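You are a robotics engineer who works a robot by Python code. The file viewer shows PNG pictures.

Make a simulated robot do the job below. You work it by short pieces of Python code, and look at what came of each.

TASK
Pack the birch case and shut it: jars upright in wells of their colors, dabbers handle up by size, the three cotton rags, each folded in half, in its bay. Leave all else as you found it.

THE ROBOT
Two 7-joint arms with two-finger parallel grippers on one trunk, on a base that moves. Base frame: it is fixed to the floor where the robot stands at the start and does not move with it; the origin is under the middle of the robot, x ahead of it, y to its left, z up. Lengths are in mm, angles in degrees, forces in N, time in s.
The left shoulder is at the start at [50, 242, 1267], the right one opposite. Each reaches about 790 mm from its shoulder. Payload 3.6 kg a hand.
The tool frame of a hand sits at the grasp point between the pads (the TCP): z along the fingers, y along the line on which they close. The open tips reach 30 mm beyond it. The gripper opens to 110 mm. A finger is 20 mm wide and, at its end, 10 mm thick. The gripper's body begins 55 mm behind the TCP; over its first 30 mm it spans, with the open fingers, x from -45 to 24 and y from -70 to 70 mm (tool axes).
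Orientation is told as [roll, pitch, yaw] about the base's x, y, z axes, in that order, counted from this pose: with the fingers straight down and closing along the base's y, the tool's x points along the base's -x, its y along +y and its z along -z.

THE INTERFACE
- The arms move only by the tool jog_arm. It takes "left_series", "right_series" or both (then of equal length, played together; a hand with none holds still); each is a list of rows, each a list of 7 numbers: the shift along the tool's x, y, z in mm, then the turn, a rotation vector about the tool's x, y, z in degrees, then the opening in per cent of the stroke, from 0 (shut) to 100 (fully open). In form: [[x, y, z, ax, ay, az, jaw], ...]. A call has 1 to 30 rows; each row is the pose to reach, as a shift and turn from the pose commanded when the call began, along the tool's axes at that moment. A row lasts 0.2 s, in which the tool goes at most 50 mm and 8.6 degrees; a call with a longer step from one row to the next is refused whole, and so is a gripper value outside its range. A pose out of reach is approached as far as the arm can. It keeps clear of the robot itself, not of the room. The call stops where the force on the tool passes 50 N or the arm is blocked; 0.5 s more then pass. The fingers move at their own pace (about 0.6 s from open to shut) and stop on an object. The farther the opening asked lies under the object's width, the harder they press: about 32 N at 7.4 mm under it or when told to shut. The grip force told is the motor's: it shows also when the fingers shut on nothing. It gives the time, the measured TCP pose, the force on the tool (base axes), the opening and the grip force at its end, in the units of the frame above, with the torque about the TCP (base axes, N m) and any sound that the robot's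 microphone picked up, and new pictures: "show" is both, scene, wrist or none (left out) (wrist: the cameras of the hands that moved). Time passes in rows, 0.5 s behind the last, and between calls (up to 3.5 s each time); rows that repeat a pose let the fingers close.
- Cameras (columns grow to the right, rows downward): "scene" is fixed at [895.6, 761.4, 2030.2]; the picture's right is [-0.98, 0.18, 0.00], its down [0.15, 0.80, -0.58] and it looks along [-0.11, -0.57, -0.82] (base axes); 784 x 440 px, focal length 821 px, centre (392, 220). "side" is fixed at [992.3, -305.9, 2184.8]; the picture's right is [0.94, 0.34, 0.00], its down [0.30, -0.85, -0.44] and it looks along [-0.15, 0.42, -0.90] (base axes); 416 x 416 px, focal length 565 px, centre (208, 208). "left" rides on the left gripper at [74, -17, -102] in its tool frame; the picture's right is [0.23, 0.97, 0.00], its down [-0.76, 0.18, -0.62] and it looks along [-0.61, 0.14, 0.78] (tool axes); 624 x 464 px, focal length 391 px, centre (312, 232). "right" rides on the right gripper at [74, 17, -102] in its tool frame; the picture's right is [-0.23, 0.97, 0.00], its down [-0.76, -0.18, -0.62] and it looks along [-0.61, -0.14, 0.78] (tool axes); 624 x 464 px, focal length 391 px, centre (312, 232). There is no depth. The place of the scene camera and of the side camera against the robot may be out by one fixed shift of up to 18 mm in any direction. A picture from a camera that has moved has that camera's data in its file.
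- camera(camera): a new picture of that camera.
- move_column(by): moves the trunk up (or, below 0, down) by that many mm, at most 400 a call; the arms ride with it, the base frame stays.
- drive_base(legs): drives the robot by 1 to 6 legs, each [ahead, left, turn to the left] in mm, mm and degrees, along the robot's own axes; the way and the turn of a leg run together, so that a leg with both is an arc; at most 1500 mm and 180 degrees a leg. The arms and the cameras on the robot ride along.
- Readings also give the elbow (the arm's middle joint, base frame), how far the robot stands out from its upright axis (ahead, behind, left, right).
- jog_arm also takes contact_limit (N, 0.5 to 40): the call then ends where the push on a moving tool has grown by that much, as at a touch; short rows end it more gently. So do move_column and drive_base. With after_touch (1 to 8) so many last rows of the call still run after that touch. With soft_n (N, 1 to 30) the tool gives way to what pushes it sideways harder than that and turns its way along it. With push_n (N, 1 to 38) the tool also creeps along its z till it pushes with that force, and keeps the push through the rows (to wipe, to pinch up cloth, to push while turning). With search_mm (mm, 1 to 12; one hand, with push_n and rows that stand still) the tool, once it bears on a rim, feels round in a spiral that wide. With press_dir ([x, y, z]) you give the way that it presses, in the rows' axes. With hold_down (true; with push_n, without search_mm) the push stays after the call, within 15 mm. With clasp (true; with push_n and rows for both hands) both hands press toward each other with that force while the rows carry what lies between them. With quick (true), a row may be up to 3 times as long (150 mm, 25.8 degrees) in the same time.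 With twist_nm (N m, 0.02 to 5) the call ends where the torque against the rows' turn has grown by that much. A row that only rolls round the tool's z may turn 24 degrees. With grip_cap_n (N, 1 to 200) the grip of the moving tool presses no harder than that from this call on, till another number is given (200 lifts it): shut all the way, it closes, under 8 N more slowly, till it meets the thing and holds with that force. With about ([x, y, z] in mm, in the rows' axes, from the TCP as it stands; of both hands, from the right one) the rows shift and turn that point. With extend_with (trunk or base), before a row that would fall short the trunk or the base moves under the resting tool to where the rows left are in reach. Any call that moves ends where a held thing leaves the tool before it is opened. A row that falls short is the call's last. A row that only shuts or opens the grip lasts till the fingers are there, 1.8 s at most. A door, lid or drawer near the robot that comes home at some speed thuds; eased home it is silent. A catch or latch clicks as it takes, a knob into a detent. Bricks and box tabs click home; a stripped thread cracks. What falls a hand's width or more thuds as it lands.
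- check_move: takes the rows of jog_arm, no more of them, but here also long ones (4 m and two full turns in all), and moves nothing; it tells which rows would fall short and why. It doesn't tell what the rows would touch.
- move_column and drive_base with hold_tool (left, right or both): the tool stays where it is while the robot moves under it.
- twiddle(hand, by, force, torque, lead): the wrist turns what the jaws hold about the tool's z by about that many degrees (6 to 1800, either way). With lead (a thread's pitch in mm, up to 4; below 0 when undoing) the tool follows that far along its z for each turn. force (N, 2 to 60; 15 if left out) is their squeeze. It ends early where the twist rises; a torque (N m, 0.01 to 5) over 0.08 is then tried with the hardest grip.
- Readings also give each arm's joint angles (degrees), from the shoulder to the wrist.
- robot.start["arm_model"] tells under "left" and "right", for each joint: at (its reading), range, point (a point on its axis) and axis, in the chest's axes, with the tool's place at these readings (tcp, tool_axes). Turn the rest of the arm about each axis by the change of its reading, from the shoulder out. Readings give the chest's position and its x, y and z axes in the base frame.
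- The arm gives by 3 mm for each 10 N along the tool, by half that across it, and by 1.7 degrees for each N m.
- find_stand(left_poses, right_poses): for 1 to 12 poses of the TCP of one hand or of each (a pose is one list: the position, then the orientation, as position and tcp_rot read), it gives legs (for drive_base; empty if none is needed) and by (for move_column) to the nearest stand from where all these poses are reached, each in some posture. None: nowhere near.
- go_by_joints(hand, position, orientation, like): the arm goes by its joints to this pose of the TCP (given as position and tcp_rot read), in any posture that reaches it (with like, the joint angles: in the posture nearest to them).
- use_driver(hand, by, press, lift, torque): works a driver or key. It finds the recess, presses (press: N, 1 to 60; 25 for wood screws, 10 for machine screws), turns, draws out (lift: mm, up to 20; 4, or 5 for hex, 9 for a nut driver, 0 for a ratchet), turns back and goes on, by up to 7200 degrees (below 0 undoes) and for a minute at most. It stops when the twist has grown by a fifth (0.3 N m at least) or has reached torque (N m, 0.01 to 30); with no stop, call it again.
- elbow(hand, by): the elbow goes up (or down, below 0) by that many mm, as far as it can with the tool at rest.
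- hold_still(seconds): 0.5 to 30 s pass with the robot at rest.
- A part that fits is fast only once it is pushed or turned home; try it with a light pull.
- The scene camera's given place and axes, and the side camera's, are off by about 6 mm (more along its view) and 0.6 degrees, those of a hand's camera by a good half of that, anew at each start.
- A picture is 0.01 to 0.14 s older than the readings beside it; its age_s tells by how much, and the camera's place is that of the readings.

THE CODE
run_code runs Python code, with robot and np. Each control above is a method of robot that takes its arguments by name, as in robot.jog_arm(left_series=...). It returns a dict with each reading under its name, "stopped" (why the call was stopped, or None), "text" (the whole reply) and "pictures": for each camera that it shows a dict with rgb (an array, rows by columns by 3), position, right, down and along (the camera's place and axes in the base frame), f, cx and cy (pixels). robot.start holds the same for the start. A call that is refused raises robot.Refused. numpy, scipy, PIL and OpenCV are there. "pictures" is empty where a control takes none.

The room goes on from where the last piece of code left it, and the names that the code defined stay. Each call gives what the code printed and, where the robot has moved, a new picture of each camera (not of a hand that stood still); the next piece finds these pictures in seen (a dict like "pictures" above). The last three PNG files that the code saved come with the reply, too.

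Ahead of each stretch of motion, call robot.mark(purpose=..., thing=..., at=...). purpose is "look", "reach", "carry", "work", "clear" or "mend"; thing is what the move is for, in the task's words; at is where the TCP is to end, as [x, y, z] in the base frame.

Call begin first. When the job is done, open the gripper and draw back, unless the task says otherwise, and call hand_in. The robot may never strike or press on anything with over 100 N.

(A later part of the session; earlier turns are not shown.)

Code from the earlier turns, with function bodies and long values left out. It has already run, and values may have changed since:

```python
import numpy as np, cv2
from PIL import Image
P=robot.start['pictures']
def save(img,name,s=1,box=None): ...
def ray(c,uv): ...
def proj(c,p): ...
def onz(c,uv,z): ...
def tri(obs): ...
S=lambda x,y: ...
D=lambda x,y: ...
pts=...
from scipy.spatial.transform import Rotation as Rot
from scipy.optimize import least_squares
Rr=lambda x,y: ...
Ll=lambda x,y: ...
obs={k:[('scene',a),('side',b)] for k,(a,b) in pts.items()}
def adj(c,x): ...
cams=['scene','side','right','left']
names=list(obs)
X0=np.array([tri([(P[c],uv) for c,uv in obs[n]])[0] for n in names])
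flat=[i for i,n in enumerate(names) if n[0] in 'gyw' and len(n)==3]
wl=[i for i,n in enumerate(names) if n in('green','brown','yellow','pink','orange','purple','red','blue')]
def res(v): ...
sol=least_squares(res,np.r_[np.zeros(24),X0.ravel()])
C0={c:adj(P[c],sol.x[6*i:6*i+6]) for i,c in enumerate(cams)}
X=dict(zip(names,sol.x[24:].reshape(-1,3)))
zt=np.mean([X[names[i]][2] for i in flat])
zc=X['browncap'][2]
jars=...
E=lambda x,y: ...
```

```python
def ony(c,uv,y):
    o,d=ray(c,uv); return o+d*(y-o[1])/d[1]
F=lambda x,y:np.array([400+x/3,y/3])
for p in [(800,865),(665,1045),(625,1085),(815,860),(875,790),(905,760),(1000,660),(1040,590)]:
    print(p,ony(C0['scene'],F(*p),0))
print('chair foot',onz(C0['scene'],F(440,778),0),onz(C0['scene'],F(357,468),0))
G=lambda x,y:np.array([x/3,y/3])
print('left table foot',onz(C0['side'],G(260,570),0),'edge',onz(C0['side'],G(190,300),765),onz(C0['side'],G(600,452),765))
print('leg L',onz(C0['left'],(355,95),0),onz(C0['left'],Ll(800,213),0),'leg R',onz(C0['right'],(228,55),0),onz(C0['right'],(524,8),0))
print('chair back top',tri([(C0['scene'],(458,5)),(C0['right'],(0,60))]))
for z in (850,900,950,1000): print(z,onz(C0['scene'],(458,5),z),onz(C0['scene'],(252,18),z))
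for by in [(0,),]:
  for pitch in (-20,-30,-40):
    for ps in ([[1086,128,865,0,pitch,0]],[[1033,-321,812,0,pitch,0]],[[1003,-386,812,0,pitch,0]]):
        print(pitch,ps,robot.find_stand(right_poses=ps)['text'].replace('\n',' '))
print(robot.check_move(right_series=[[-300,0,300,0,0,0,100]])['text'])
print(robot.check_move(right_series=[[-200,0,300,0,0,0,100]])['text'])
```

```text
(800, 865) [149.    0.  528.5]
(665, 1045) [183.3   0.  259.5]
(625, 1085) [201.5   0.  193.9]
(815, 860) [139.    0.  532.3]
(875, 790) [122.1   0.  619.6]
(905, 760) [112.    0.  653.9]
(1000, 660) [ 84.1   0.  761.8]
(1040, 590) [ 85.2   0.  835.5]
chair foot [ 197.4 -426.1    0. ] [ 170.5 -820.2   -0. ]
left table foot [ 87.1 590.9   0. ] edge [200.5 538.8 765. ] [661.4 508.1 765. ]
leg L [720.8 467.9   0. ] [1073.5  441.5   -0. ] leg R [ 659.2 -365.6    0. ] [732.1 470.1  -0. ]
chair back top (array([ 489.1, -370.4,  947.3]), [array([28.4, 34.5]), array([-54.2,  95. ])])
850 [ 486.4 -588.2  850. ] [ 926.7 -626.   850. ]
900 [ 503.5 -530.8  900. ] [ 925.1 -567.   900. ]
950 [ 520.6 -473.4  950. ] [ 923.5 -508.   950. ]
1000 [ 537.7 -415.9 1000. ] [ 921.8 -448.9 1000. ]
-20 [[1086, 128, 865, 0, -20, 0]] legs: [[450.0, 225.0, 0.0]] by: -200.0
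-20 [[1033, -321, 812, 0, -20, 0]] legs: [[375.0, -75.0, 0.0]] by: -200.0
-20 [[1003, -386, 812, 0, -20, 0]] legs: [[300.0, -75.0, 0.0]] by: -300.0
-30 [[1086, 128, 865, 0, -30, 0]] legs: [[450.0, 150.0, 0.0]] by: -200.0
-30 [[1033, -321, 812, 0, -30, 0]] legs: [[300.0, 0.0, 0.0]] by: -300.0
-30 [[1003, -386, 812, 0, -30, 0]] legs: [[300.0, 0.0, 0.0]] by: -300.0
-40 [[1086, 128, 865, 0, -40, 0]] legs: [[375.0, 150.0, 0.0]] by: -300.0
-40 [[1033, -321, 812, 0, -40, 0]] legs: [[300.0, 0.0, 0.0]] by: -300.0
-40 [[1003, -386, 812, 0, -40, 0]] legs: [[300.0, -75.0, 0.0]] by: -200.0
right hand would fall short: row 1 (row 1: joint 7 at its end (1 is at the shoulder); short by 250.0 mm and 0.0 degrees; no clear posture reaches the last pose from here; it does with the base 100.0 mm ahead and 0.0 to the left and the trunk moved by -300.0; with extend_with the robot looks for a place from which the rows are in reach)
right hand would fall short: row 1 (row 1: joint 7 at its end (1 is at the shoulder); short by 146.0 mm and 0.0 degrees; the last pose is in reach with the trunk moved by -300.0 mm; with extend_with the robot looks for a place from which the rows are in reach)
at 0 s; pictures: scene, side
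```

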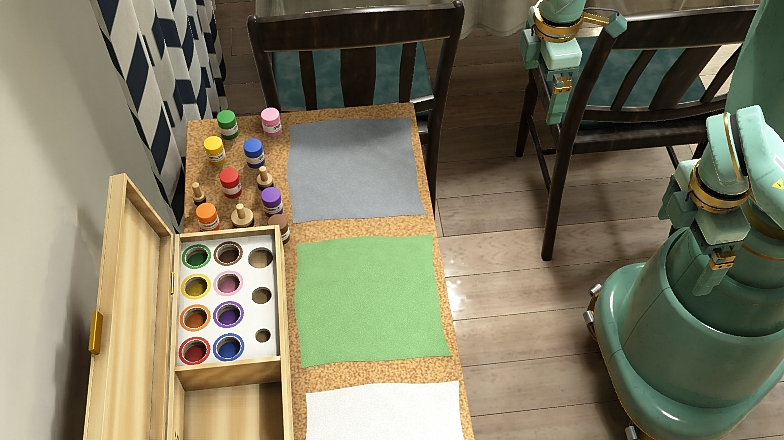

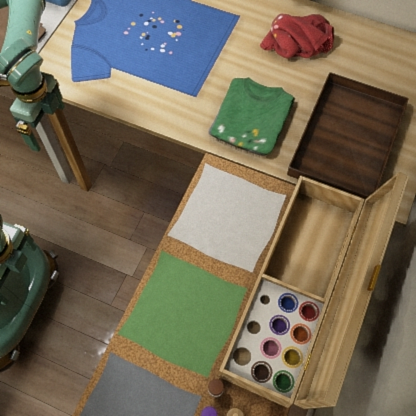

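```python
AM=robot.start['arm_model']
R0=np.diag([-1.,1,-1])
def RofRPY(rpy): return Rot.from_euler('xyz',rpy,degrees=True).as_matrix()@R0
def RPYofR(R): return Rot.from_matrix(R@R0.T).as_euler('xyz',degrees=True)
def fk_chest(h,q):
    m=AM[h]; R=np.eye(3); t=np.zeros(3); Ps=[];As=[]
    for i in range(7):
        a=np.array(m['axis'][i]);a=a/np.linalg.norm(a);p=np.array(m['point'][i])
        Ps.append(R@p+t);As.append(R@a)
        Ri=Rot.from_rotvec(a*np.radians(q[i]-m['at'][i])).as_matrix()
        t=R@(p-Ri@p)+t; R=R@Ri
    return R@np.array(m['tcp'])+t, R@np.array(m['tool_axes']).T, np.array(Ps),np.array(As)
def chest(r): return np.array(r['chest position']),np.array(r['chest axes']).T
def fk(h,q,ch):
    p,R,Ps,As=fk_chest(h,q); return ch[0]+ch[1]@p, ch[1]@R, ch[0]+Ps@ch[1].T
st=robot.start
for h in('left','right'):
    p,R,Ps=fk(h,st[h+'_joint angles'],chest(st)); print(p,RPYofR(R),Ps[3])
robot.mark(purpose='reach',thing='paint jars',at=[940,60,922])
r=robot.move_column(by=-200); print(r['text'])
last=r
```

```text
[ 396.7  246.  1143.2] [-0.2 -0.5  0.1] [ 244.4  487.3 1276.8]
[ 488.7  -81.2 1122.6] [ 0.3 -0.3  0.2] [ 337.6 -325.3 1359.7]
time: 3.0
left_position: [396.6, 246.5, 943.4]
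left_tcp_rot: [-0.2, -0.7, 0.1]
left_wrist_force: [-0.1, -0.2, -0.1]
left_wrist_torque: [0.04, -0.02, -0.01]
left_opening: 109.9
left_finger_force: 0.0
left_joint angles: [120.0, 64.1, -90.0, 134.8, 141.3, -115.6, 109.8]
left_elbow: [275.0, 510.0, 1104.0]
right_position: [489.6, -80.5, 923.1]
right_tcp_rot: [0.3, -0.3, 0.3]
right_wrist_force: [0.0, 0.0, 0.2]
right_wrist_torque: [-0.01, 0.0, 0.01]
right_opening: 109.9
right_finger_force: 0.0
right_joint angles: [126.2, 25.8, -105.2, 106.4, -102.5, 94.5, -132.0]
right_elbow: [395.0, -351.9, 1159.0]
trunk travel left (down, up): [-182.0, 582.0]
robot x, y, heading: [0.0, 0.3, -0.0]
stands out: [550.0, 290.0, 570.0, 420.0]
chest position: [98.7, 0.2, 1068.7]
chest axes: [[0.962, 0.0, -0.2731], [0.0, 1.0, -0.0001], [0.2731, 0.0001, 0.962]]
at 3 s; pictures: scene, right, left, side
```

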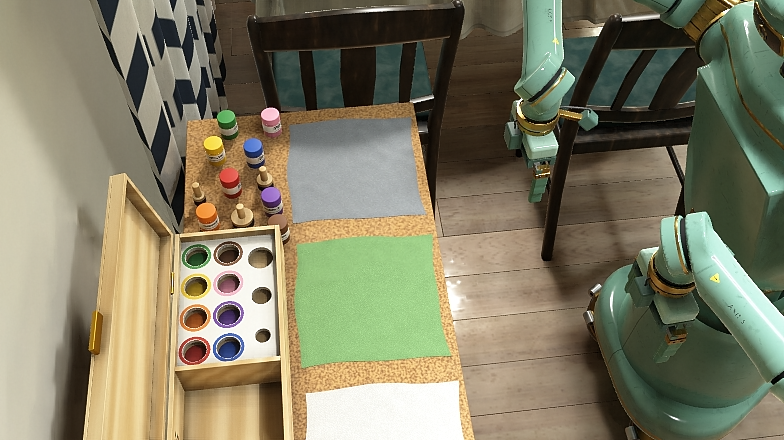

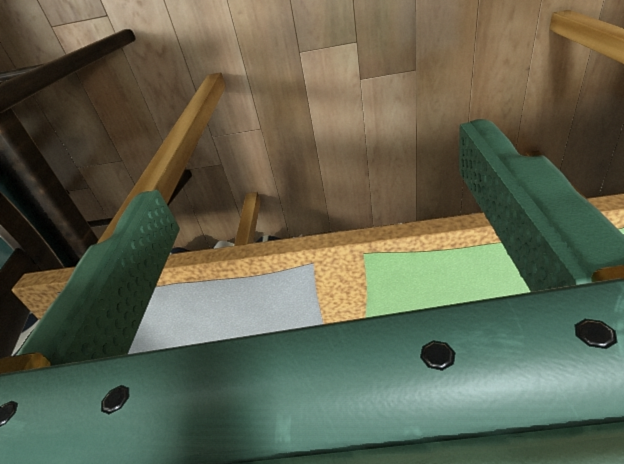

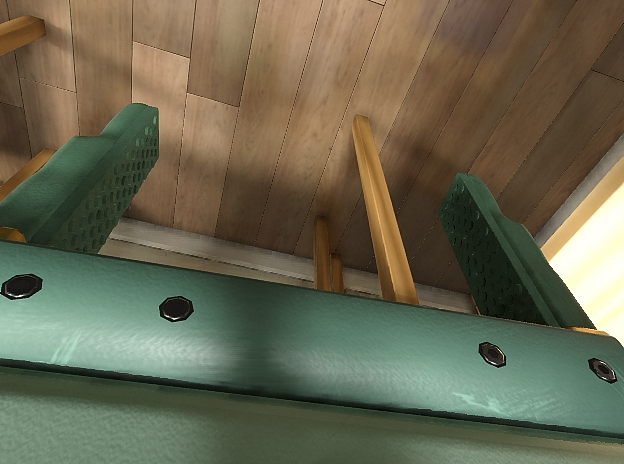

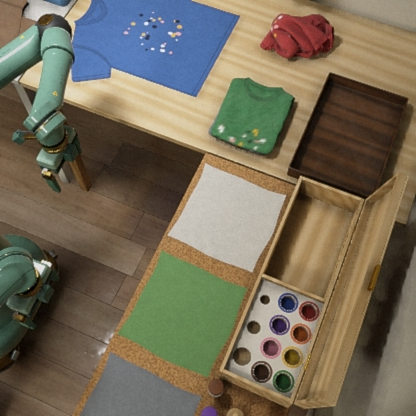

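```python
PICS={'low':seen}
def ik(h,p,R,q0,ch,w=0.02):
    lo,hi=np.array(AM[h]['range']).T
    def f(q):
        pp,RR,Ps=fk(h,q,ch)
        return np.r_[pp-p,Rot.from_matrix(RR@R.T).as_rotvec()*300,w*(q-q0)]
    s=least_squares(f,np.clip(q0,lo+3,hi-3),bounds=(lo+2,hi-2))
    e=f(s.x); return s.x,np.linalg.norm(e[:3]),np.degrees(np.linalg.norm(e[3:6])/300)
ch0=chest(last)
def chat(x,y,hd=0):
    Rz=Rot.from_euler('z',hd,degrees=True).as_matrix(); return Rz@ch0[0]+[x,y,0],Rz@ch0[1]
q0=np.array(last['right_joint angles'])
tg={'green':(1003,-386,828),'yellow':(1033,-321,828),'sdab':(1070,-225,840),'wgreen':(1074,-52,878),'wred':(1086,128,878),'wredup':(1086,128,920),'dS':(976,120,880)}
for bx,by,pitch in [(470,120,-20),(470,120,-15),(490,100,-15)]:
    ch=chat(bx,by); print(bx,by,pitch)
    for k,p in tg.items():
        R=RofRPY([0,pitch,-4]); q,e,ea=ik('right',np.array(p),R,q0,ch)
        Ps=fk('right',q,ch)[2]
        print('  ',k,q.round(0),round(e,1),round(ea,1),'elbow',Ps[3].round(0),'d',np.linalg.norm(Ps[5]-Ps[1]).round(0))
save(seen['scene']['rgb'],'a.png',3,(480,0,784,400))
```

```text
470 120 -20
   green [ 143.   78. -145.   99. -112.   61. -170.] 5.7 1.4 elbow [ 667. -423. 1094.] d 435.0
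   yellow [ 120.   73. -118.  100. -119.   68. -164.] 0.0 0.0 elbow [ 705. -412. 1079.] d 432.0
   sdab [ 120.   58. -117.  100. -120.   71. -150.] 0.0 0.0 elbow [ 772. -373. 1095.] d 432.0
   wgreen [ 122.   35. -113.  101. -122.   80. -131.] 0.0 0.0 elbow [ 851. -279. 1127.] d 428.0
   wred [ 119.    5. -110.   78. -117.   83. -125.] 0.0 0.0 elbow [ 895. -119. 1123.] d 503.0
   wredup [ 123.    5. -108.   78. -114.   86. -128.] 0.0 0.0 elbow [ 889. -120. 1148.] d 504.0
   dS [ 122.   11. -107.  106. -125.   90. -105.] 0.0 0.0 elbow [ 890. -152. 1141.] d 407.0
470 120 -15
   green [ 142.   74. -145.   97. -110.   65. -170.] 11.4 3.0 elbow [ 682. -418. 1103.] d 440.0
   yellow [ 120.   70. -118.   96. -115.   73. -169.] 0.0 0.0 elbow [ 718. -406. 1083.] d 445.0
   sdab [ 120.   56. -117.   96. -115.   74. -156.] 0.0 0.0 elbow [ 781. -365. 1099.] d 447.0
   wgreen [ 122.   34. -112.   96. -116.   82. -137.] 0.0 0.0 elbow [ 854. -273. 1128.] d 444.0
   wred [ 118.    4. -109.   74. -112.   85. -131.] 0.0 0.0 elbow [ 895. -114. 1120.] d 516.0
   wredup [ 122.    4. -108.   73. -110.   89. -134.] 0.0 0.0 elbow [ 890. -115. 1145.] d 517.0
   dS [ 121.   11. -107.  103. -120.   89. -110.] 0.0 0.0 elbow [ 890. -154. 1139.] d 419.0
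490 100 -15
   green [ 145.   78. -145.  103. -113.   69. -170.] 5.4 1.3 elbow [ 686. -443. 1096.] d 421.0
   yellow [ 121.   72. -119.  103. -119.   75. -164.] 0.0 0.0 elbow [ 727. -431. 1082.] d 419.0
   sdab [ 121.   57. -117.  102. -118.   76. -150.] 0.0 0.0 elbow [ 797. -388. 1101.] d 423.0
   wgreen [ 122.   33. -112.  101. -117.   83. -131.] 0.0 0.0 elbow [ 877. -287. 1131.] d 428.0
   wred [ 118.    2. -109.   76. -113.   86. -127.] 0.0 0.0 elbow [ 915. -124. 1123.] d 509.0
   wredup [ 123.    2. -107.   75. -110.   89. -130.] 0.0 0.0 elbow [ 909. -124. 1148.] d 511.0
   dS [ 121.    8. -106.  104. -120.   90. -106.] 0.0 0.0 elbow [ 911. -155. 1140.] d 415.0
at 3 s; pictures: a.png
```

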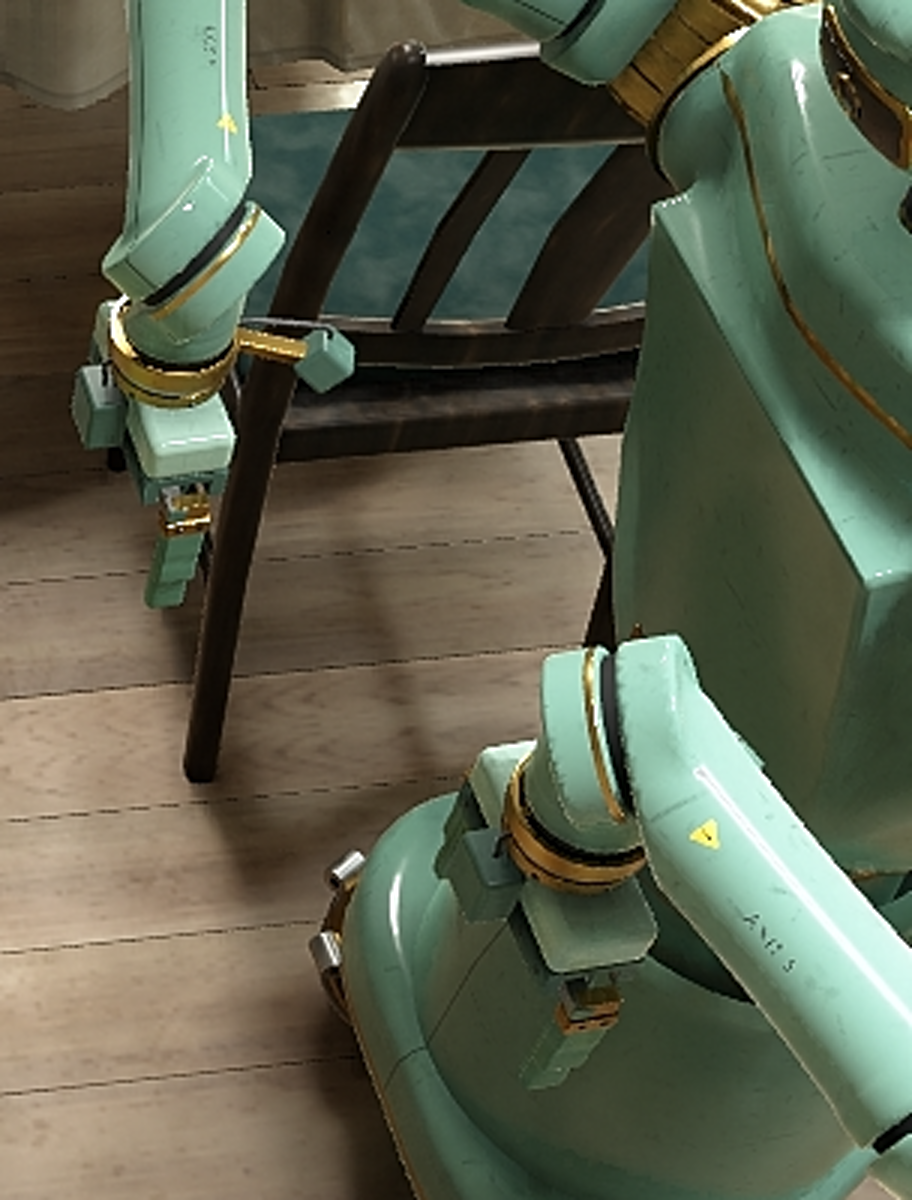

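```python
H=lambda x,y:np.array([480+x/3,y/3])
def sym(a,b):
    s=least_squares(lambda v:np.r_[proj(C0['scene'],[v[0],-v[1],v[2]])-a,proj(C0['scene'],v)-b],[150,80,900]); return s.x,s.fun
print(sym(H(655,207),H(865,585)))
for y in (-110,-90,-70): print(ony(C0['scene'],H(615,625),y),ony(C0['scene'],H(815,850),-y))
print(ony(C0['scene'],H(720,790),0))
print('wheels',onz(C0['scene'],H(330,950),80),onz(C0['scene'],F(690,1300),80),onz(C0['side'],G(165,820),80),onz(C0['side'],G(45,1065),80))
for bx,by in [(450,90),(470,80)]:
    ch=chat(bx,by); print(bx,by)
    for k,p in tg.items():
        R=RofRPY([0,-15,-4 if k[0] in 'wd' else -25]); q,e,ea=ik('right',np.array(p),R,q0,ch)
        Ps=fk('right',q,ch)[2]
        print('  ',k,q.round(0),round(e,1),round(ea,1),'elbow',Ps[3].round(0),'d',np.linalg.norm(Ps[5]-Ps[1]).round(0))
save(seen['side']['rgb'],'a.png',6,(0,200,100,400))
```

```text
(array([ 190.4,  135.2, 1042.4]), array([-0.5,  0.3,  0.5, -0.3]))
[ 102.7 -110.   655.7] [ 77.  110.  707.9]
[120.7 -90.  687.1] [ 52.2  90.  667.5]
[138.7 -70.  718.5] [ 27.3  70.  627.2]
[ 54.1   0.  600.1]
wheels [ 163.2 -182.4   80. ] [170.5 145.9  80. ] [160.1 179.9  80. ] [ 163.3 -155.5   80. ]
450 90
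   green [ 121.   72. -119.   95. -120.   77. -151.] 0.0 0.0 elbow [ 688. -440. 1082.] d 449.0
   yellow [ 120.   62. -119.   95. -120.   77. -142.] 0.0 0.0 elbow [ 735. -415. 1091.] d 450.0
   sdab [ 119.   47. -116.   91. -119.   80. -132.] 0.0 0.0 elbow [ 796. -362. 1103.] d 463.0
   wgreen [ 120.   27. -112.   89. -114.   82. -138.] 0.0 0.0 elbow [ 851. -271. 1126.] d 469.0
   wred [ 116.   -4. -109.   60. -110.   86. -137.] 0.0 0.0 elbow [ 873. -102. 1110.] d 548.0
   wredup [ 121.   -4. -108.   60. -108.   90. -140.] 0.0 0.0 elbow [ 869. -102. 1134.] d 550.0
   dS [ 121.    5. -107.   94. -117.   88. -113.] 0.0 0.0 elbow [ 872. -152. 1136.] d 453.0
470 80
   green [ 122.   75. -118.  101. -123.   79. -149.] 0.0 0.0 elbow [ 692. -457. 1079.] d 426.0
   yellow [ 121.   64. -119.  101. -123.   79. -138.] 0.0 0.0 elbow [ 743. -432. 1091.] d 428.0
   sdab [ 120.   49. -117.   97. -121.   81. -128.] 0.0 0.0 elbow [ 809. -379. 1104.] d 442.0
   wgreen [ 121.   28. -111.   94. -116.   83. -133.] 0.0 0.0 elbow [ 869. -283. 1129.] d 452.0
   wred [ 117.   -4. -109.   65. -111.   86. -132.] 0.0 0.0 elbow [ 893. -114. 1115.] d 537.0
   wredup [ 122.   -4. -108.   65. -109.   90. -135.] 0.0 0.0 elbow [ 888. -114. 1139.] d 538.0
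   dS [ 121.    4. -106.   97. -118.   89. -110.] 0.0 0.0 elbow [ 892. -154. 1137.] d 443.0
at 3 s; pictures: a.png
```

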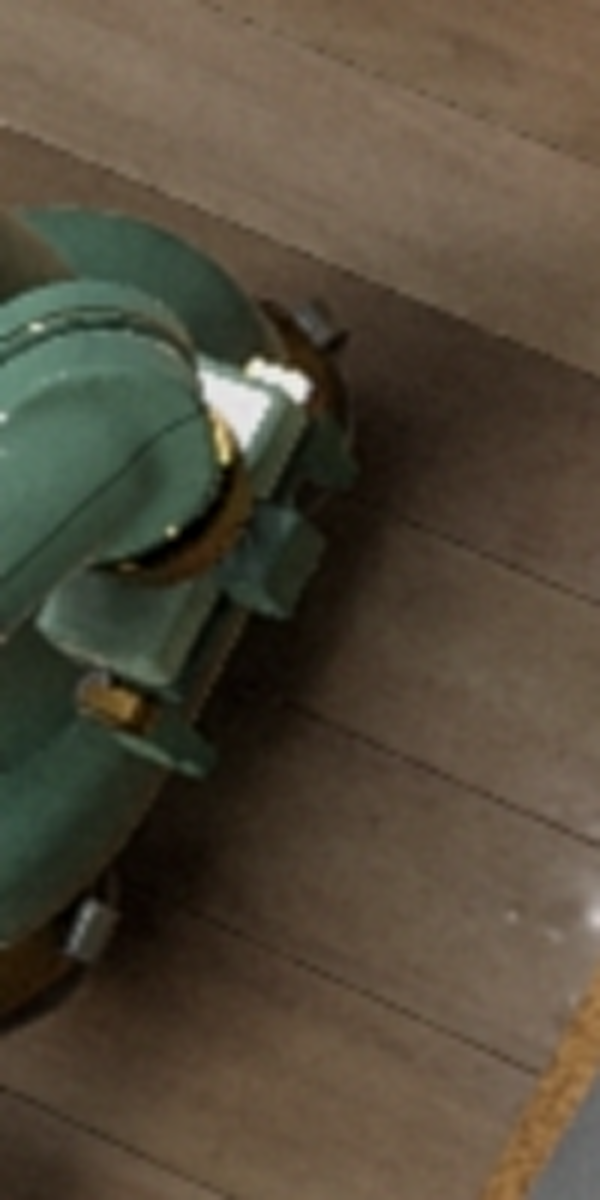

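```python
robot.mark(purpose='reach',thing='paint jars',at=[945,10,923])
r=robot.drive_base(legs=[[455,90,0]]); print(r['text']); last=r
```

```text
time: 9.7
left_position: [849.1, 333.8, 942.1]
left_tcp_rot: [-0.2, -0.5, -0.1]
left_wrist_force: [0.3, -0.2, -0.4]
left_wrist_torque: [0.03, 0.02, 0.02]
left_opening: 109.9
left_finger_force: 0.0
left_joint angles: [119.9, 64.0, -90.0, 134.7, 141.2, -115.5, 109.8]
left_elbow: [728.0, 597.1, 1103.0]
right_position: [939.9, 5.9, 921.5]
right_tcp_rot: [0.3, -0.2, 0.1]
right_wrist_force: [0.3, 0.0, -0.2]
right_wrist_torque: [0.0, 0.03, 0.0]
right_opening: 109.9
right_finger_force: 0.0
right_joint angles: [126.1, 25.9, -105.3, 106.5, -102.6, 94.4, -132.0]
right_elbow: [844.1, -265.0, 1158.0]
trunk travel left (down, up): [-182.0, 581.0]
robot x, y, heading: [448.4, 92.0, -0.4]
stands out: [550.0, 300.0, 570.0, 420.0]
chest position: [549.8, 88.7, 1068.5]
chest axes: [[0.9617, -0.0035, -0.2741], [0.0036, 1.0, -0.0002], [0.2741, -0.0008, 0.9617]]
at 10 s; pictures: scene, right, left, side
```

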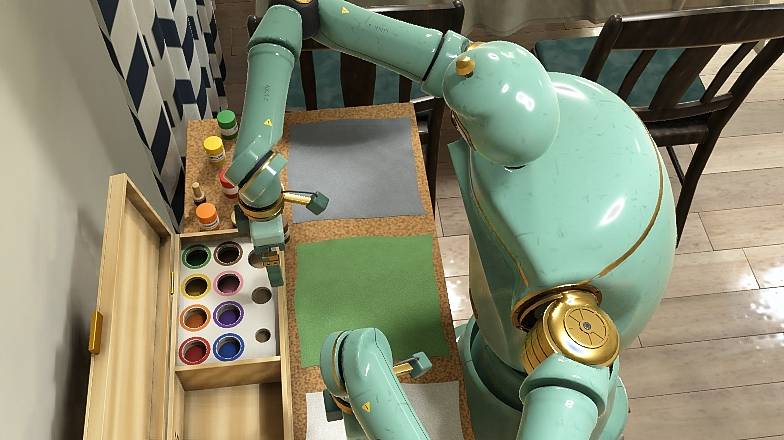

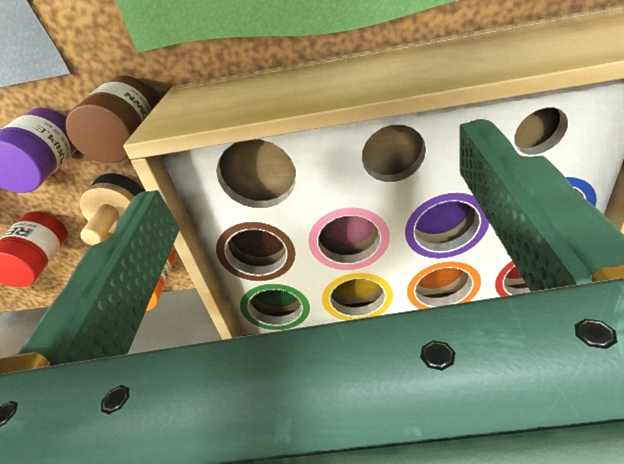

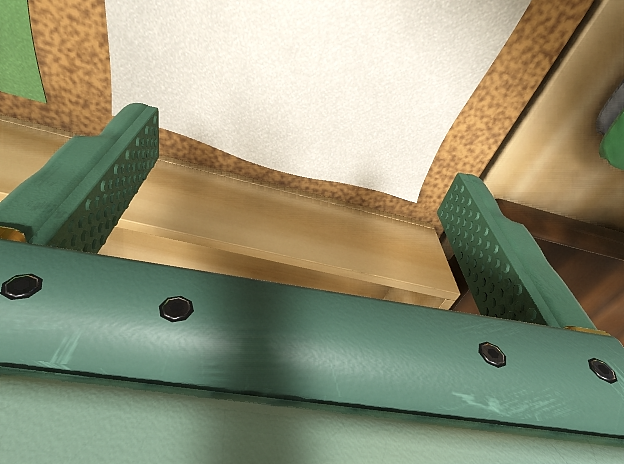

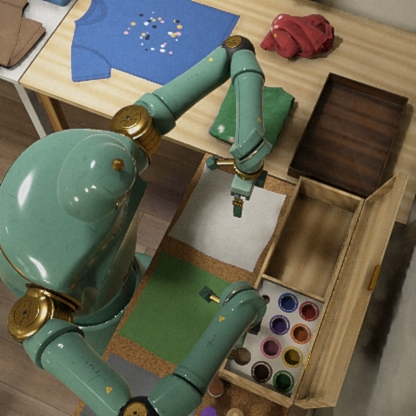

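```python
PICS['A']=seen
def pose(r,h): return np.array(r[h+'_position'],float),RofRPY(r[h+'_tcp_rot'])
POSE={'A':{h:pose(last,h) for h in('left','right')}}
def draw(c,polys,name,s=2,box=None,col=(255,0,255)):
    img=c['rgb']; 
    if box is None: box=(0,0,img.shape[1],img.shape[0])
    im=cv2.resize(np.ascontiguousarray(img[box[1]:box[3],box[0]:box[2]]),None,fx=s,fy=s,interpolation=cv2.INTER_CUBIC)
    for pl in polys:
        uv=(proj(c,np.atleast_2d(pl))-box[:2])*s-0.5
        if len(uv)==1: cv2.circle(im,tuple(int(round(v)) for v in uv[0]),3,col,-1)
        else: cv2.polylines(im,[np.round(uv*16).astype(np.int32)],False,col,1,cv2.LINE_AA,4)
    Image.fromarray(im).save(name)
def circ(c,r,n=48):
    a=np.linspace(0,2*np.pi,n+1); return np.array(c)+np.c_[r*np.cos(a),r*np.sin(a),0*a]
def fingers(p,R,op):
    out=[]
    for s in(-1,1):
        y=s*op/2
        out.append(p+np.array([[-10,y,0],[-10,y,30],[10,y,30],[10,y,0]])@R.T)
        out.append(p+np.array([[10,y,30],[10,y+s*10,30],[10,y+s*10,0]])@R.T)
    return out
c=seen['right']; p,R=POSE['A']['right']
W=['green','brown','yellow','pink','orange','purple','red','blue']
draw(c,[circ(X[k],26) for k in W]+fingers(p,R,109.9)+[circ(X[k],18) for k in('dL','dM','dS')],'a.png',2.5,(0,60,624,350))
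```

```text
at 10 s; pictures: a.png
```

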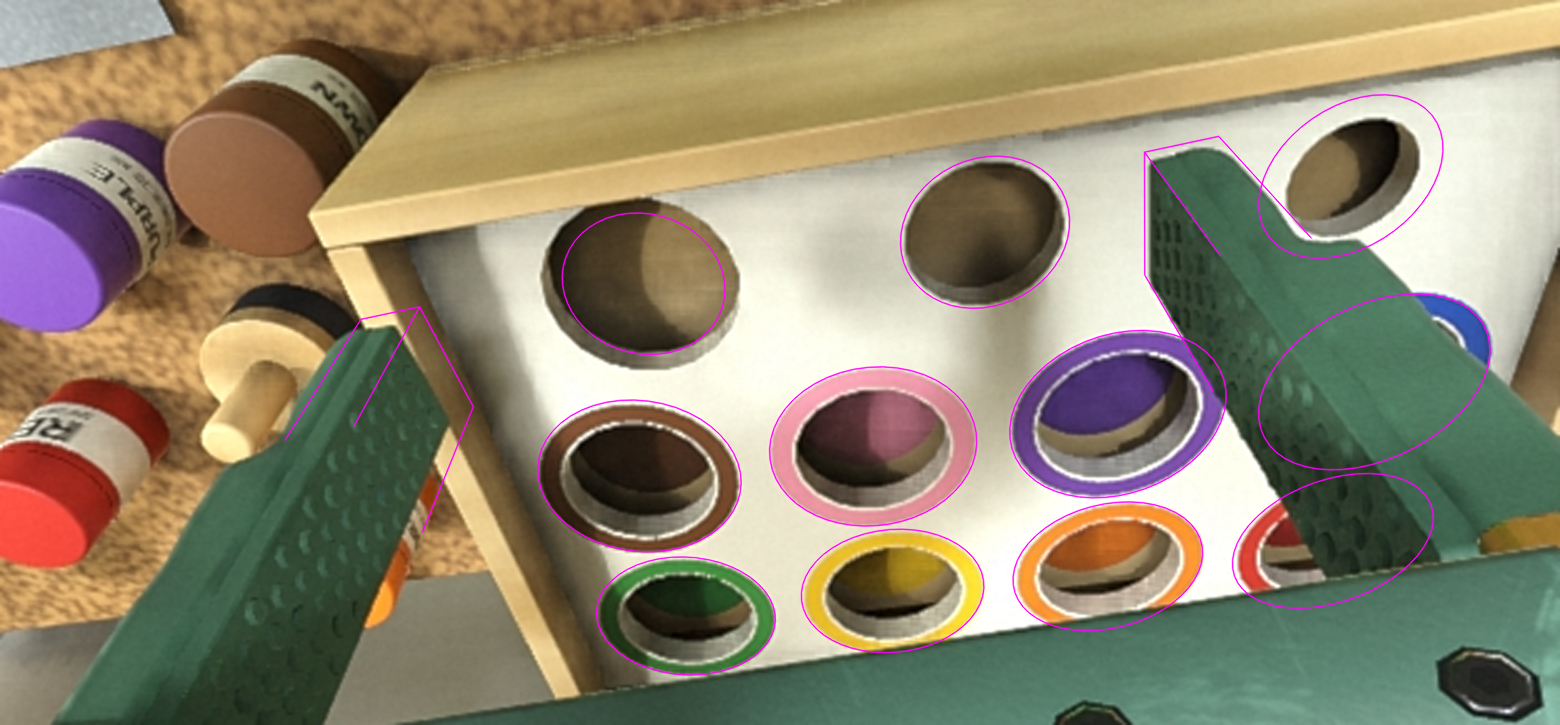

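```python
from scipy.ndimage import map_coordinates, gaussian_filter
def projc(c,p): return proj(c,p)-0.5   # array index coordinates
def edges(c,pts3,srch=5,mask=None,thr=12,closed=True):
    img=gaussian_filter(c['rgb'].astype(float),(0.6,0.6,0))
    uv=projc(c,pts3)
    t=(np.roll(uv,-1,0)-np.roll(uv,1,0)) if closed else np.gradient(uv,axis=0)
    n=np.c_[t[:,1],-t[:,0]]; n/=np.linalg.norm(n,axis=1)[:,None]
    s=np.arange(-srch-1,srch+1.01,0.25); out=[];idx=[]
    for i in range(len(uv)):
        q=uv[i]+s[:,None]*n[i]
        if q.min()<1 or q[:,0].max()>img.shape[1]-2 or q[:,1].max()>img.shape[0]-2: continue
        if mask is not None and mask[np.round(q[:,1]).astype(int),np.round(q[:,0]).astype(int)].any(): continue
        pr=np.stack([map_coordinates(img[...,k],[q[:,1],q[:,0]],order=1) for k in range(3)],1)
        g=np.linalg.norm(pr[8:]-pr[:-8],axis=1); j=g.argmax()
        if g[j]<thr or j==0 or j==len(g)-1: continue
        a=max(j-3,0);b=min(j+4,len(g)); w=g[a:b]-g[a:b].min()+1e-6
        out.append(uv[i]+n[i]*(w@s[4:-4][a:b])/w.sum()+0.5); idx.append(i)
    return np.array(out).reshape(-1,2),idx
def onzs(c,uv,z):
    d=c['along']+np.outer((uv[:,0]-c['cx'])/c['f'],c['right'])+np.outer((uv[:,1]-c['cy'])/c['f'],c['down'])
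    return c['position']+d*((z-c['position'][2])/d[:,2])[:,None]
def fitc(c,cen,r,srch=(5,3,2),mask=None,fixr=False,thr=12,arc=None):
    cen=np.array(cen,float)
    for sr in srch:
        pts3=circ(cen,r,72)[:-1]
        e,idx=edges(c,pts3,sr,mask,thr)
        if arc is not None:
            k=[j for j,i in enumerate(idx) if arc(i*5)]; e=e[k]
        if len(e)<12: return None
        g=onzs(c,e,cen[2])[:,:2]
        f=lambda v:np.linalg.norm(g-v[:2],axis=1)-(r if fixr else v[2])
        s=least_squares(f,[cen[0],cen[1],r],loss='cauchy',f_scale=0.35)
        cen[:2]=s.x[:2]
        if not fixr: r=s.x[2]
    ok=abs(s.fun)<0.7
    return dict(c=cen,r=r,n=int(ok.sum()),rms=float(np.sqrt(np.mean(s.fun[ok]**2))),e=e[ok])
def handmask(c,p,R,op,h='right'):
    m=np.zeros(c['rgb'].shape[:2],np.uint8)
    for s in(-1,1):
        for (z0,z1,t) in((-5,31,14),(-55,10,24)):
            b=np.array([[x,s*(op/2+y),z] for x in(-11,11) for y in(-0.5,t) for z in(z0,z1)])
            cv2.fillConvexPoly(m,cv2.convexHull(np.round(proj(c,p+b@R.T)).astype(np.int32)),1)
    poly=[[0,370],[624,274],[624,464],[0,464]] if h=='right' else [[0,236],[624,332],[624,464],[0,464]]
    cv2.fillConvexPoly(m,np.array(poly,np.int32),1)
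    return m>0
c=PICS['A']['right']; mk=handmask(c,*POSE['A']['right'],110)
pl=[]
for k in W:
    for r0,sr in((25.7,(3,2)),(18.5,(2,1.5))):
        f=fitc(c,X[k],r0,sr,mk)
        if f: print(k,f['c'],round(f['r'],2),f['n'],round(f['rms'],2)); pl.append(circ(f['c'],f['r']))
for k,r0 in(('dL',21.5),('dM',16.5),('dS',12.7)):
    f=fitc(c,[*X[k][:2],833.7],r0,(4,2),mk); print(k,f['c'],round(f['r'],2),f['n'],round(f['rms'],2)); pl.append(circ(f['c'],f['r']))
J={k:onz(C0['scene'],uv,814.5) for k,uv in jars.items()}
for k in J:
    f=fitc(C0['scene'],J[k],17.5,(2,1.5)); print('scene',k,f['c'],round(f['r'],2),f['n']); J[k]=f['c']
for k in('brown','purple','red'):
    f=fitc(c,J[k],17.5,(5,3,2),mk,thr=8); print(k,f['c'],round(f['r'],2),f['n'],round(f['rms'],2)); pl+=[circ(f['c'],f['r']),circ(f['c']-[0,0,51],f['r'])]
draw(c,pl,'a.png',4,(0,60,340,340))
```

```text
green [1075.   -52.2  833.7] 25.34 55 0.11
green [1074.6  -52.1  833.7] 18.72 50 0.18
brown [1020.6  -49.   833.7] 25.34 72 0.07
brown [1020.4  -48.9  833.7] 18.84 49 0.11
yellow [1078.6    8.   833.7] 25.3 51 0.07
yellow [1078.4    8.   833.7] 19.12 57 0.11
pink [1024.2   11.2  833.7] 25.51 72 0.06
pink [1023.9   11.2  833.7] 19.13 72 0.11
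orange [1082.3   68.4  833.7] 25.32 47 0.1
orange [1082.    68.3  833.7] 19.01 48 0.12
purple [1027.8   71.5  833.7] 25.43 56 0.1
purple [1027.5   71.4  833.7] 19.02 68 0.11
red [1085.9  128.9  833.7] 25.41 14 0.06
dL [966.  -30.6 833.7] 21.76 71 0.18
dM [970.5  44.5 833.7] 16.86 72 0.1
dS [975.  119.6 833.7] 12.97 32 0.06
scene green [1004.  -386.7  814.5] 17.71 64
scene pink [ 917.  -377.6  814.5] 17.82 69
scene yellow [1033.2 -322.4  814.5] 17.66 67
scene blue [ 958.3 -302.8  814.5] 17.54 70
scene red [1008.4 -236.8  814.5] 17.47 62
scene purple [ 935.9 -177.   814.5] 17.38 68
scene orange [1055.8 -162.4  814.5] 17.72 70
scene brown [ 930.  -113.   814.5] 17.16 46
brown [ 930.8 -114.6  814.5] 17.71 61 0.28
purple [ 936.8 -179.   814.5] 17.86 38 0.23
red [1009.9 -238.5  814.5] 18.12 40 0.17
at 10 s; pictures: a.png
```

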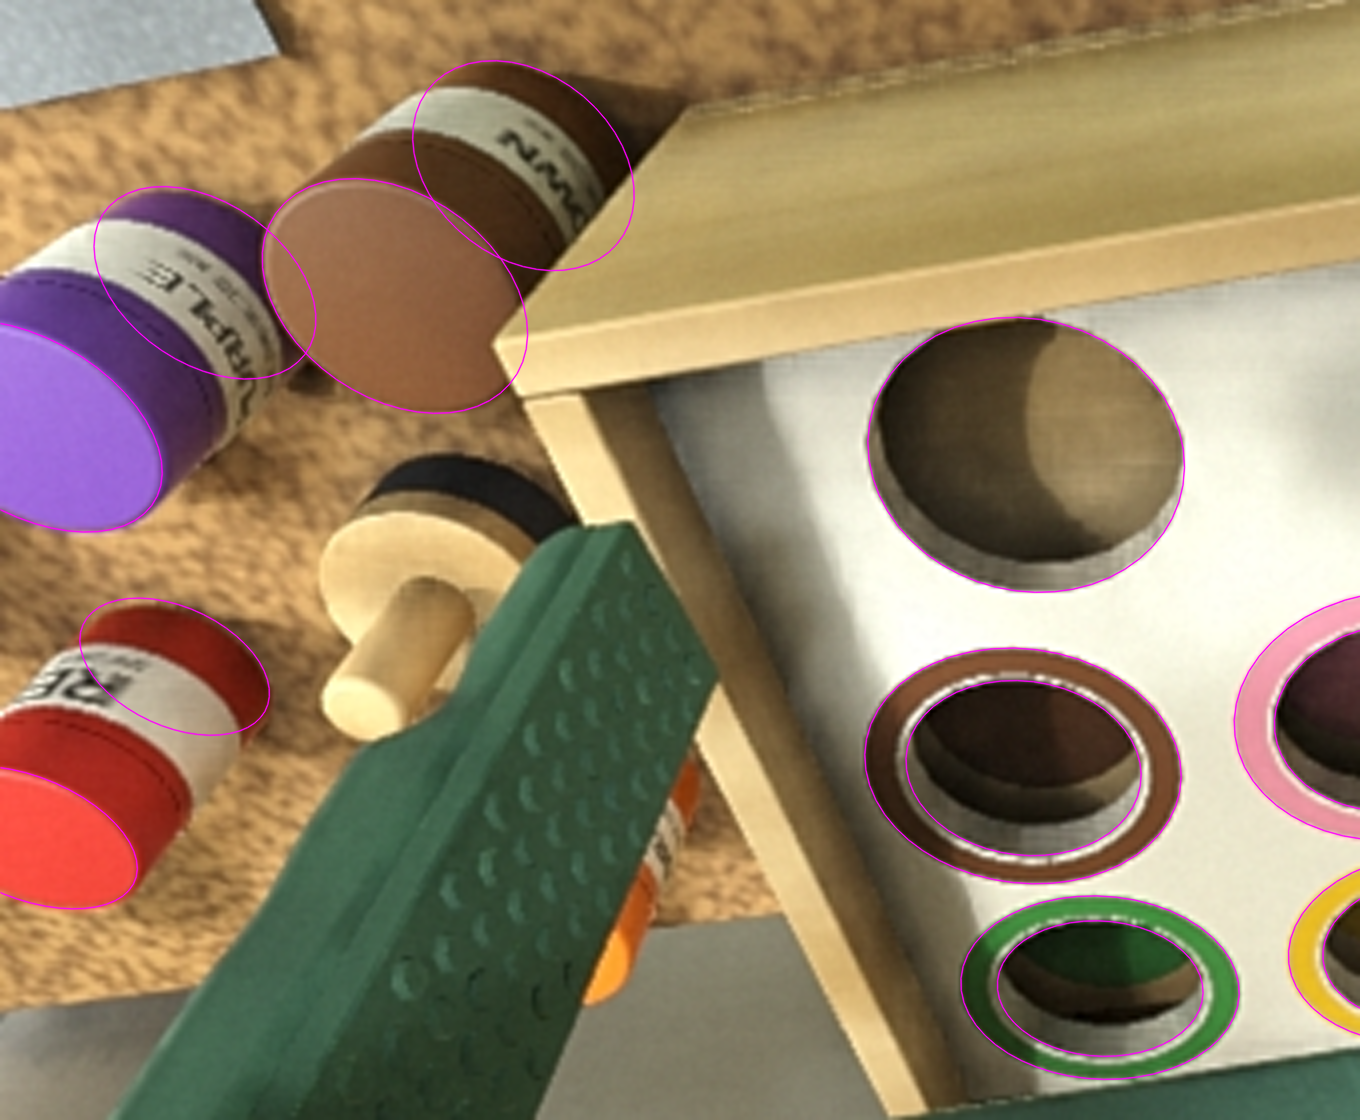

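```python
from scipy.spatial.transform import Slerp
def dense(p0,R0_,j0,wps,rnd):
    Pn=np.array([p0]+[w[0] for w in wps],float); K=len(wps)
    Rs=[R0_]+[(RofRPY(w[1]) if np.ndim(w[1])==1 else w[1]) for w in wps]
    Js=[j0]+[w[2] for w in wps]
    u=np.linspace(0,K,K*100+1)
    pos=np.stack([np.interp(u,np.arange(K+1),Pn[:,i]) for i in range(3)],1)
    for k in range(1,K):
        l0=np.linalg.norm(Pn[k]-Pn[k-1]);l1=np.linalg.norm(Pn[k+1]-Pn[k])
        if l0<1 or l1<1 or rnd<=0: continue
        a=min(rnd/l0,0.49);b=min(rnd/l1,0.49)
        A=Pn[k]+(Pn[k-1]-Pn[k])*a;B=Pn[k]+(Pn[k+1]-Pn[k])*b
        m=(u>=k-a)&(u<=k+b); t=np.where(u[m]<k,0.5*(u[m]-k+a)/a,0.5+0.5*(u[m]-k)/b)[:,None]
        pos[m]=(1-t)**2*A+2*t*(1-t)*Pn[k]+t**2*B
    rot=Slerp(np.arange(K+1),Rot.from_matrix(np.array(Rs)))(u)
    return pos,rot,np.interp(u,np.arange(K+1),Js)
JAW={'left':110.,'right':110.}
def rows_for(plan,v=38,w=7,rnd=25,hold=0,nmin=2):
    d={h:dense(*pose(last,h),JAW[h],wps,rnd) for h,wps in plan.items()}
    cost=0
    for h,(pos,rot,j) in d.items():
        c=np.maximum(np.linalg.norm(np.diff(pos,axis=0),axis=1)/v,np.degrees((rot[:-1].inv()*rot[1:]).magnitude())/w)
        cost=np.maximum(cost,c)
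    s=np.r_[0,np.cumsum(cost+1e-6)]
    N=max(nmin,int(np.ceil(s[-1]))+2) if s[-1]>1.5 else max(nmin,int(np.ceil(s[-1]))+1)
    vv=np.minimum(1,np.minimum(np.arange(1,N+1),np.arange(N,0,-1))/2.6); t=np.cumsum(vv)/vv.sum()*s[-1]
    ii=np.interp(t,s,np.arange(len(s))); out={}
    for h,(pos,rot,j) in d.items():
        p0,Rr0=pose(last,h); n=np.arange(len(s))
        pp=np.stack([np.interp(ii,n,pos[:,k]) for k in range(3)],1); rr=Slerp(n,rot)(np.clip(ii,0,n[-1])); jj=np.interp(ii,n,j)
        rw=np.c_[(pp-p0)@Rr0,np.degrees((Rot.from_matrix(Rr0).inv()*rr).as_rotvec()),np.clip(jj/1.1,0,100)]
        rw=[[round(float(x),3) for x in a] for a in rw]
        out[h+'_series']=rw+[rw[-1]]*hold
    return out
def brief(r,hs):
    for h in hs: print(' ',h,np.array(r[h+'_position']),np.array(r[h+'_tcp_rot']),'F',np.array(r[h+'_wrist_force']),'open',r[h+'_opening'],'grip',r[h+'_finger_force'],'q',np.round(r[h+'_joint angles']))
    extra=[l for l in r['text'].split('\n') if not any(l.startswith(k) for k in('left_','right_','time','trunk travel','robot x','stands out','chest '))]
    if r['stopped'] or extra: print('  STOP' if r['stopped'] else '  ',r['stopped'],extra)
def chk(plan,**k):
    t=robot.check_move(**rows_for(plan,**k))['text']; print(t); return t
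def go(plan,v=38,w=7,rnd=25,hold=0,nmin=2,quiet=False,**kw):
    global last
    rw=rows_for(plan,v,w,rnd,hold,nmin)
    r=robot.jog_arm(**rw,**kw); last=r
    for h in plan: JAW[h]=plan[h][-1][2]
    if not quiet or r['stopped']: brief(r,plan)
    return r
def tcp_for(tip,rpy): return np.array(tip,float)-30*RofRPY(rpy)[:,2]
up=lambda z:np.array([0,0,z],float)
rp=[0,-15,-4]
tp=tcp_for(J['orange']+up(18),rp)
plan={'right':[(tp+[-20,25,40],rp,62),(tp,rp,62)]}
print(rows_for(plan)); chk(plan)
for k,y in(('red',0),('green',0)):
    chk({'right':[(tcp_for(X[k]+up(60),rp),rp,62),(tcp_for(X[k]+up(15),rp),rp,62)]})
```

```text
{'right_series': [[-6.897, -11.234, 1.538, 0.066, -1.163, 0.317, 96.572], [-20.692, -33.701, 4.615, 0.198, -3.489, 0.951, 89.715], [-38.625, -62.908, 8.615, 0.37, -6.513, 1.776, 80.801], [-56.558, -92.115, 12.615, 0.542, -9.538, 2.601, 71.888], [-74.492, -121.323, 16.614, 0.714, -12.562, 3.425, 62.974], [-91.761, -147.675, 29.423, 0.842, -14.804, 4.037, 56.364], [-102.474, -161.688, 49.174, 0.842, -14.804, 4.037, 56.364], [-107.607, -168.227, 59.518, 0.842, -14.804, 4.037, 56.364]]}
every row is in reach
every row is in reach
every row is in reach
at 10 s; pictures: scene, side
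```

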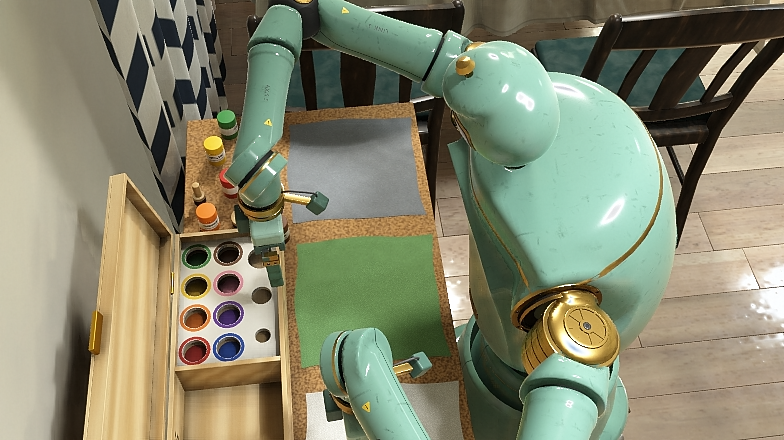

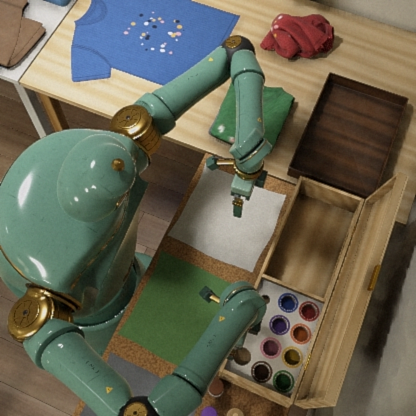

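```python
robot.mark(purpose='reach',thing='orange jar',at=list(tcp_for(J['orange']-up(15),rp)))
r=go(plan,show='wrist')
c=r['pictures']['right']; PICS['o1']=r['pictures']; POSE['o1']={'right':pose(r,'right')}
mk=handmask(c,*pose(r,'right'),r['right_opening']); pl=fingers(*pose(r,'right'),r['right_opening'])
for k in J:
    uv=proj(c,J[k])
    if 0<uv[0]<624 and 0<uv[1]<330:
        f=fitc(c,J[k],17.6,(7,4,2),mk,thr=8)
        if f: print(k,J[k],f['c'],round(f['r'],2),f['n'],round(f['rms'],2)); pl+=[circ(f['c'],f['r']),circ(f['c']-[0,0,51],f['r'])]
draw(c,pl,'a.png',2,(0,0,624,370))
```

```text
right [1047.  -161.9  861.7] [  0.1 -15.   -4. ] F [0.  0.1 0.1] open 62.1 grip 0.1 q [ 121.   45. -115.  100. -117.   79. -143.]
   None ["right joints allow a turn about the tool's z of: [340.0, -30.0]"]
red [1008.4 -236.8  814.5] [1008.4 -239.6  814.5] 17.83 70 0.2
orange [1055.8 -162.4  814.5] [1055.7 -163.6  814.5] 18.04 71 0.18
at 12 s; pictures: scene, right, side, a.png
```

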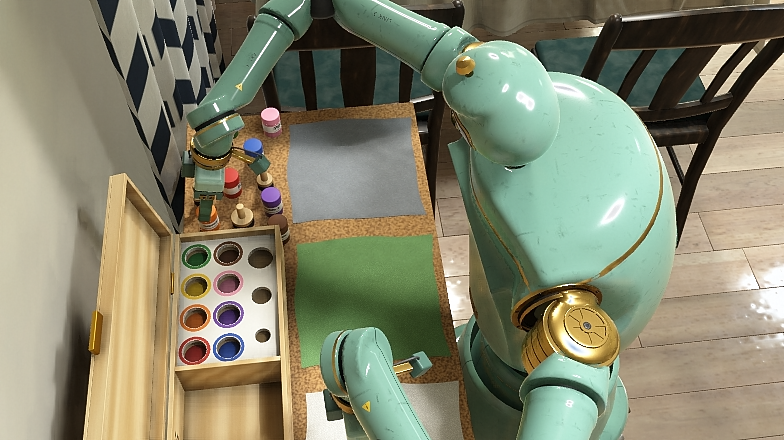

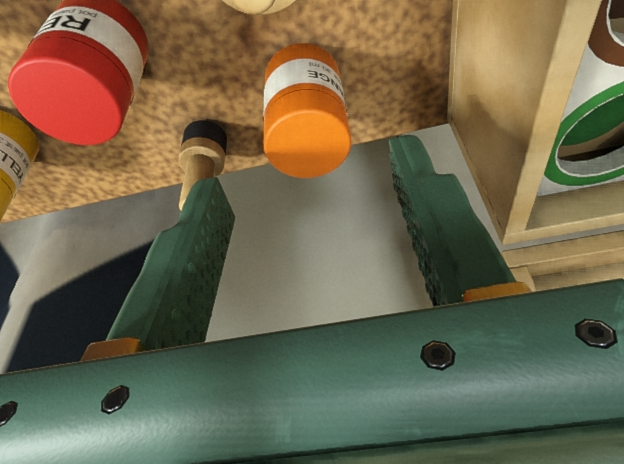

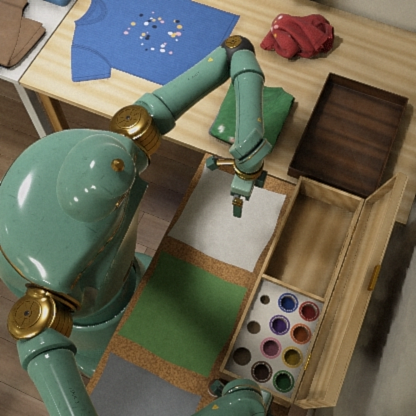

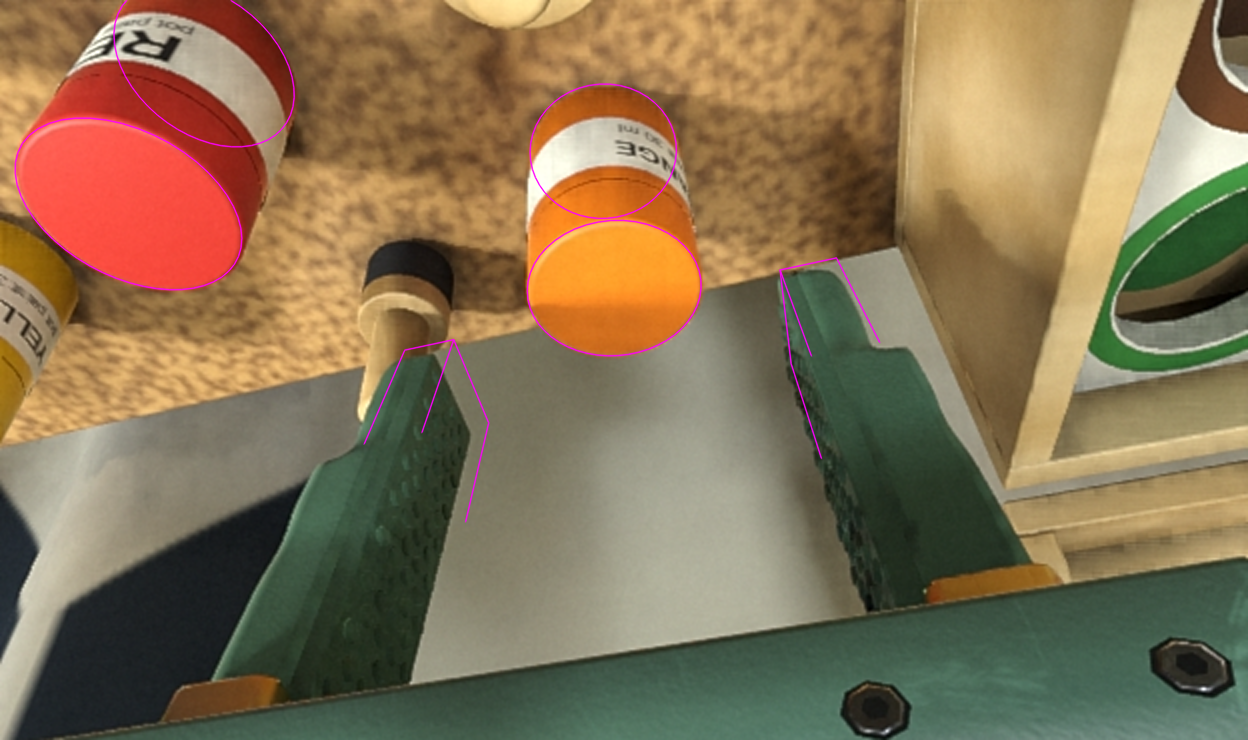

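```python
def grab(h,tp,rp,jaw,cap=15,show='wrist',v=20):
    global last
    rw=rows_for({h:[(tp,rp,jaw)]},v=v,hold=1)[h+'_series']
    rw+=[rw[-1][:6]+[0]]*2
    r=robot.jog_arm(**{h+'_series':rw},grip_cap_n=cap,show=show); last=r; JAW[h]=0; brief(r,[h]); return r
r=grab('right',tcp_for([1054.5,-162.0,800.5],rp),rp,52)
c=r['pictures']['right']; PICS['o2']=r['pictures']; POSE['o2']={'right':pose(r,'right')}
p,R=pose(r,'right'); mk=handmask(c,p,R,r['right_opening']+3); pl=fingers(p,R,r['right_opening'])
for z in(814.5,816.5,818.5):
    f=fitc(c,[1054.5,-163.6,z],17.6,(7,4,2),mk,thr=8); print(f['c'],round(f['r'],2),f['n'],round(f['rms'],2))
pl+=[circ(f['c'],f['r']),circ(f['c']-[0,0,51],f['r'])]
draw(c,pl,'a.png',4,(200,50,440,330))
```

```text
right [1047.3 -161.4  830.1] [  0.  -14.7  -4. ] F [ 0.2 -0.1  0.1] open 34.5 grip 15.4 q [ 118.   45. -115.   99. -119.   76. -141.]
   None ["right joints allow a turn about the tool's z of: [340.0, -30.0]"]
[1056.5 -163.8  814.5] 18.18 54 0.19
[1054.2 -163.2  816.5] 17.8 54 0.17
[1052.  -162.6  818.5] 17.41 54 0.17
at 15 s; pictures: scene, right, side, a.png
```

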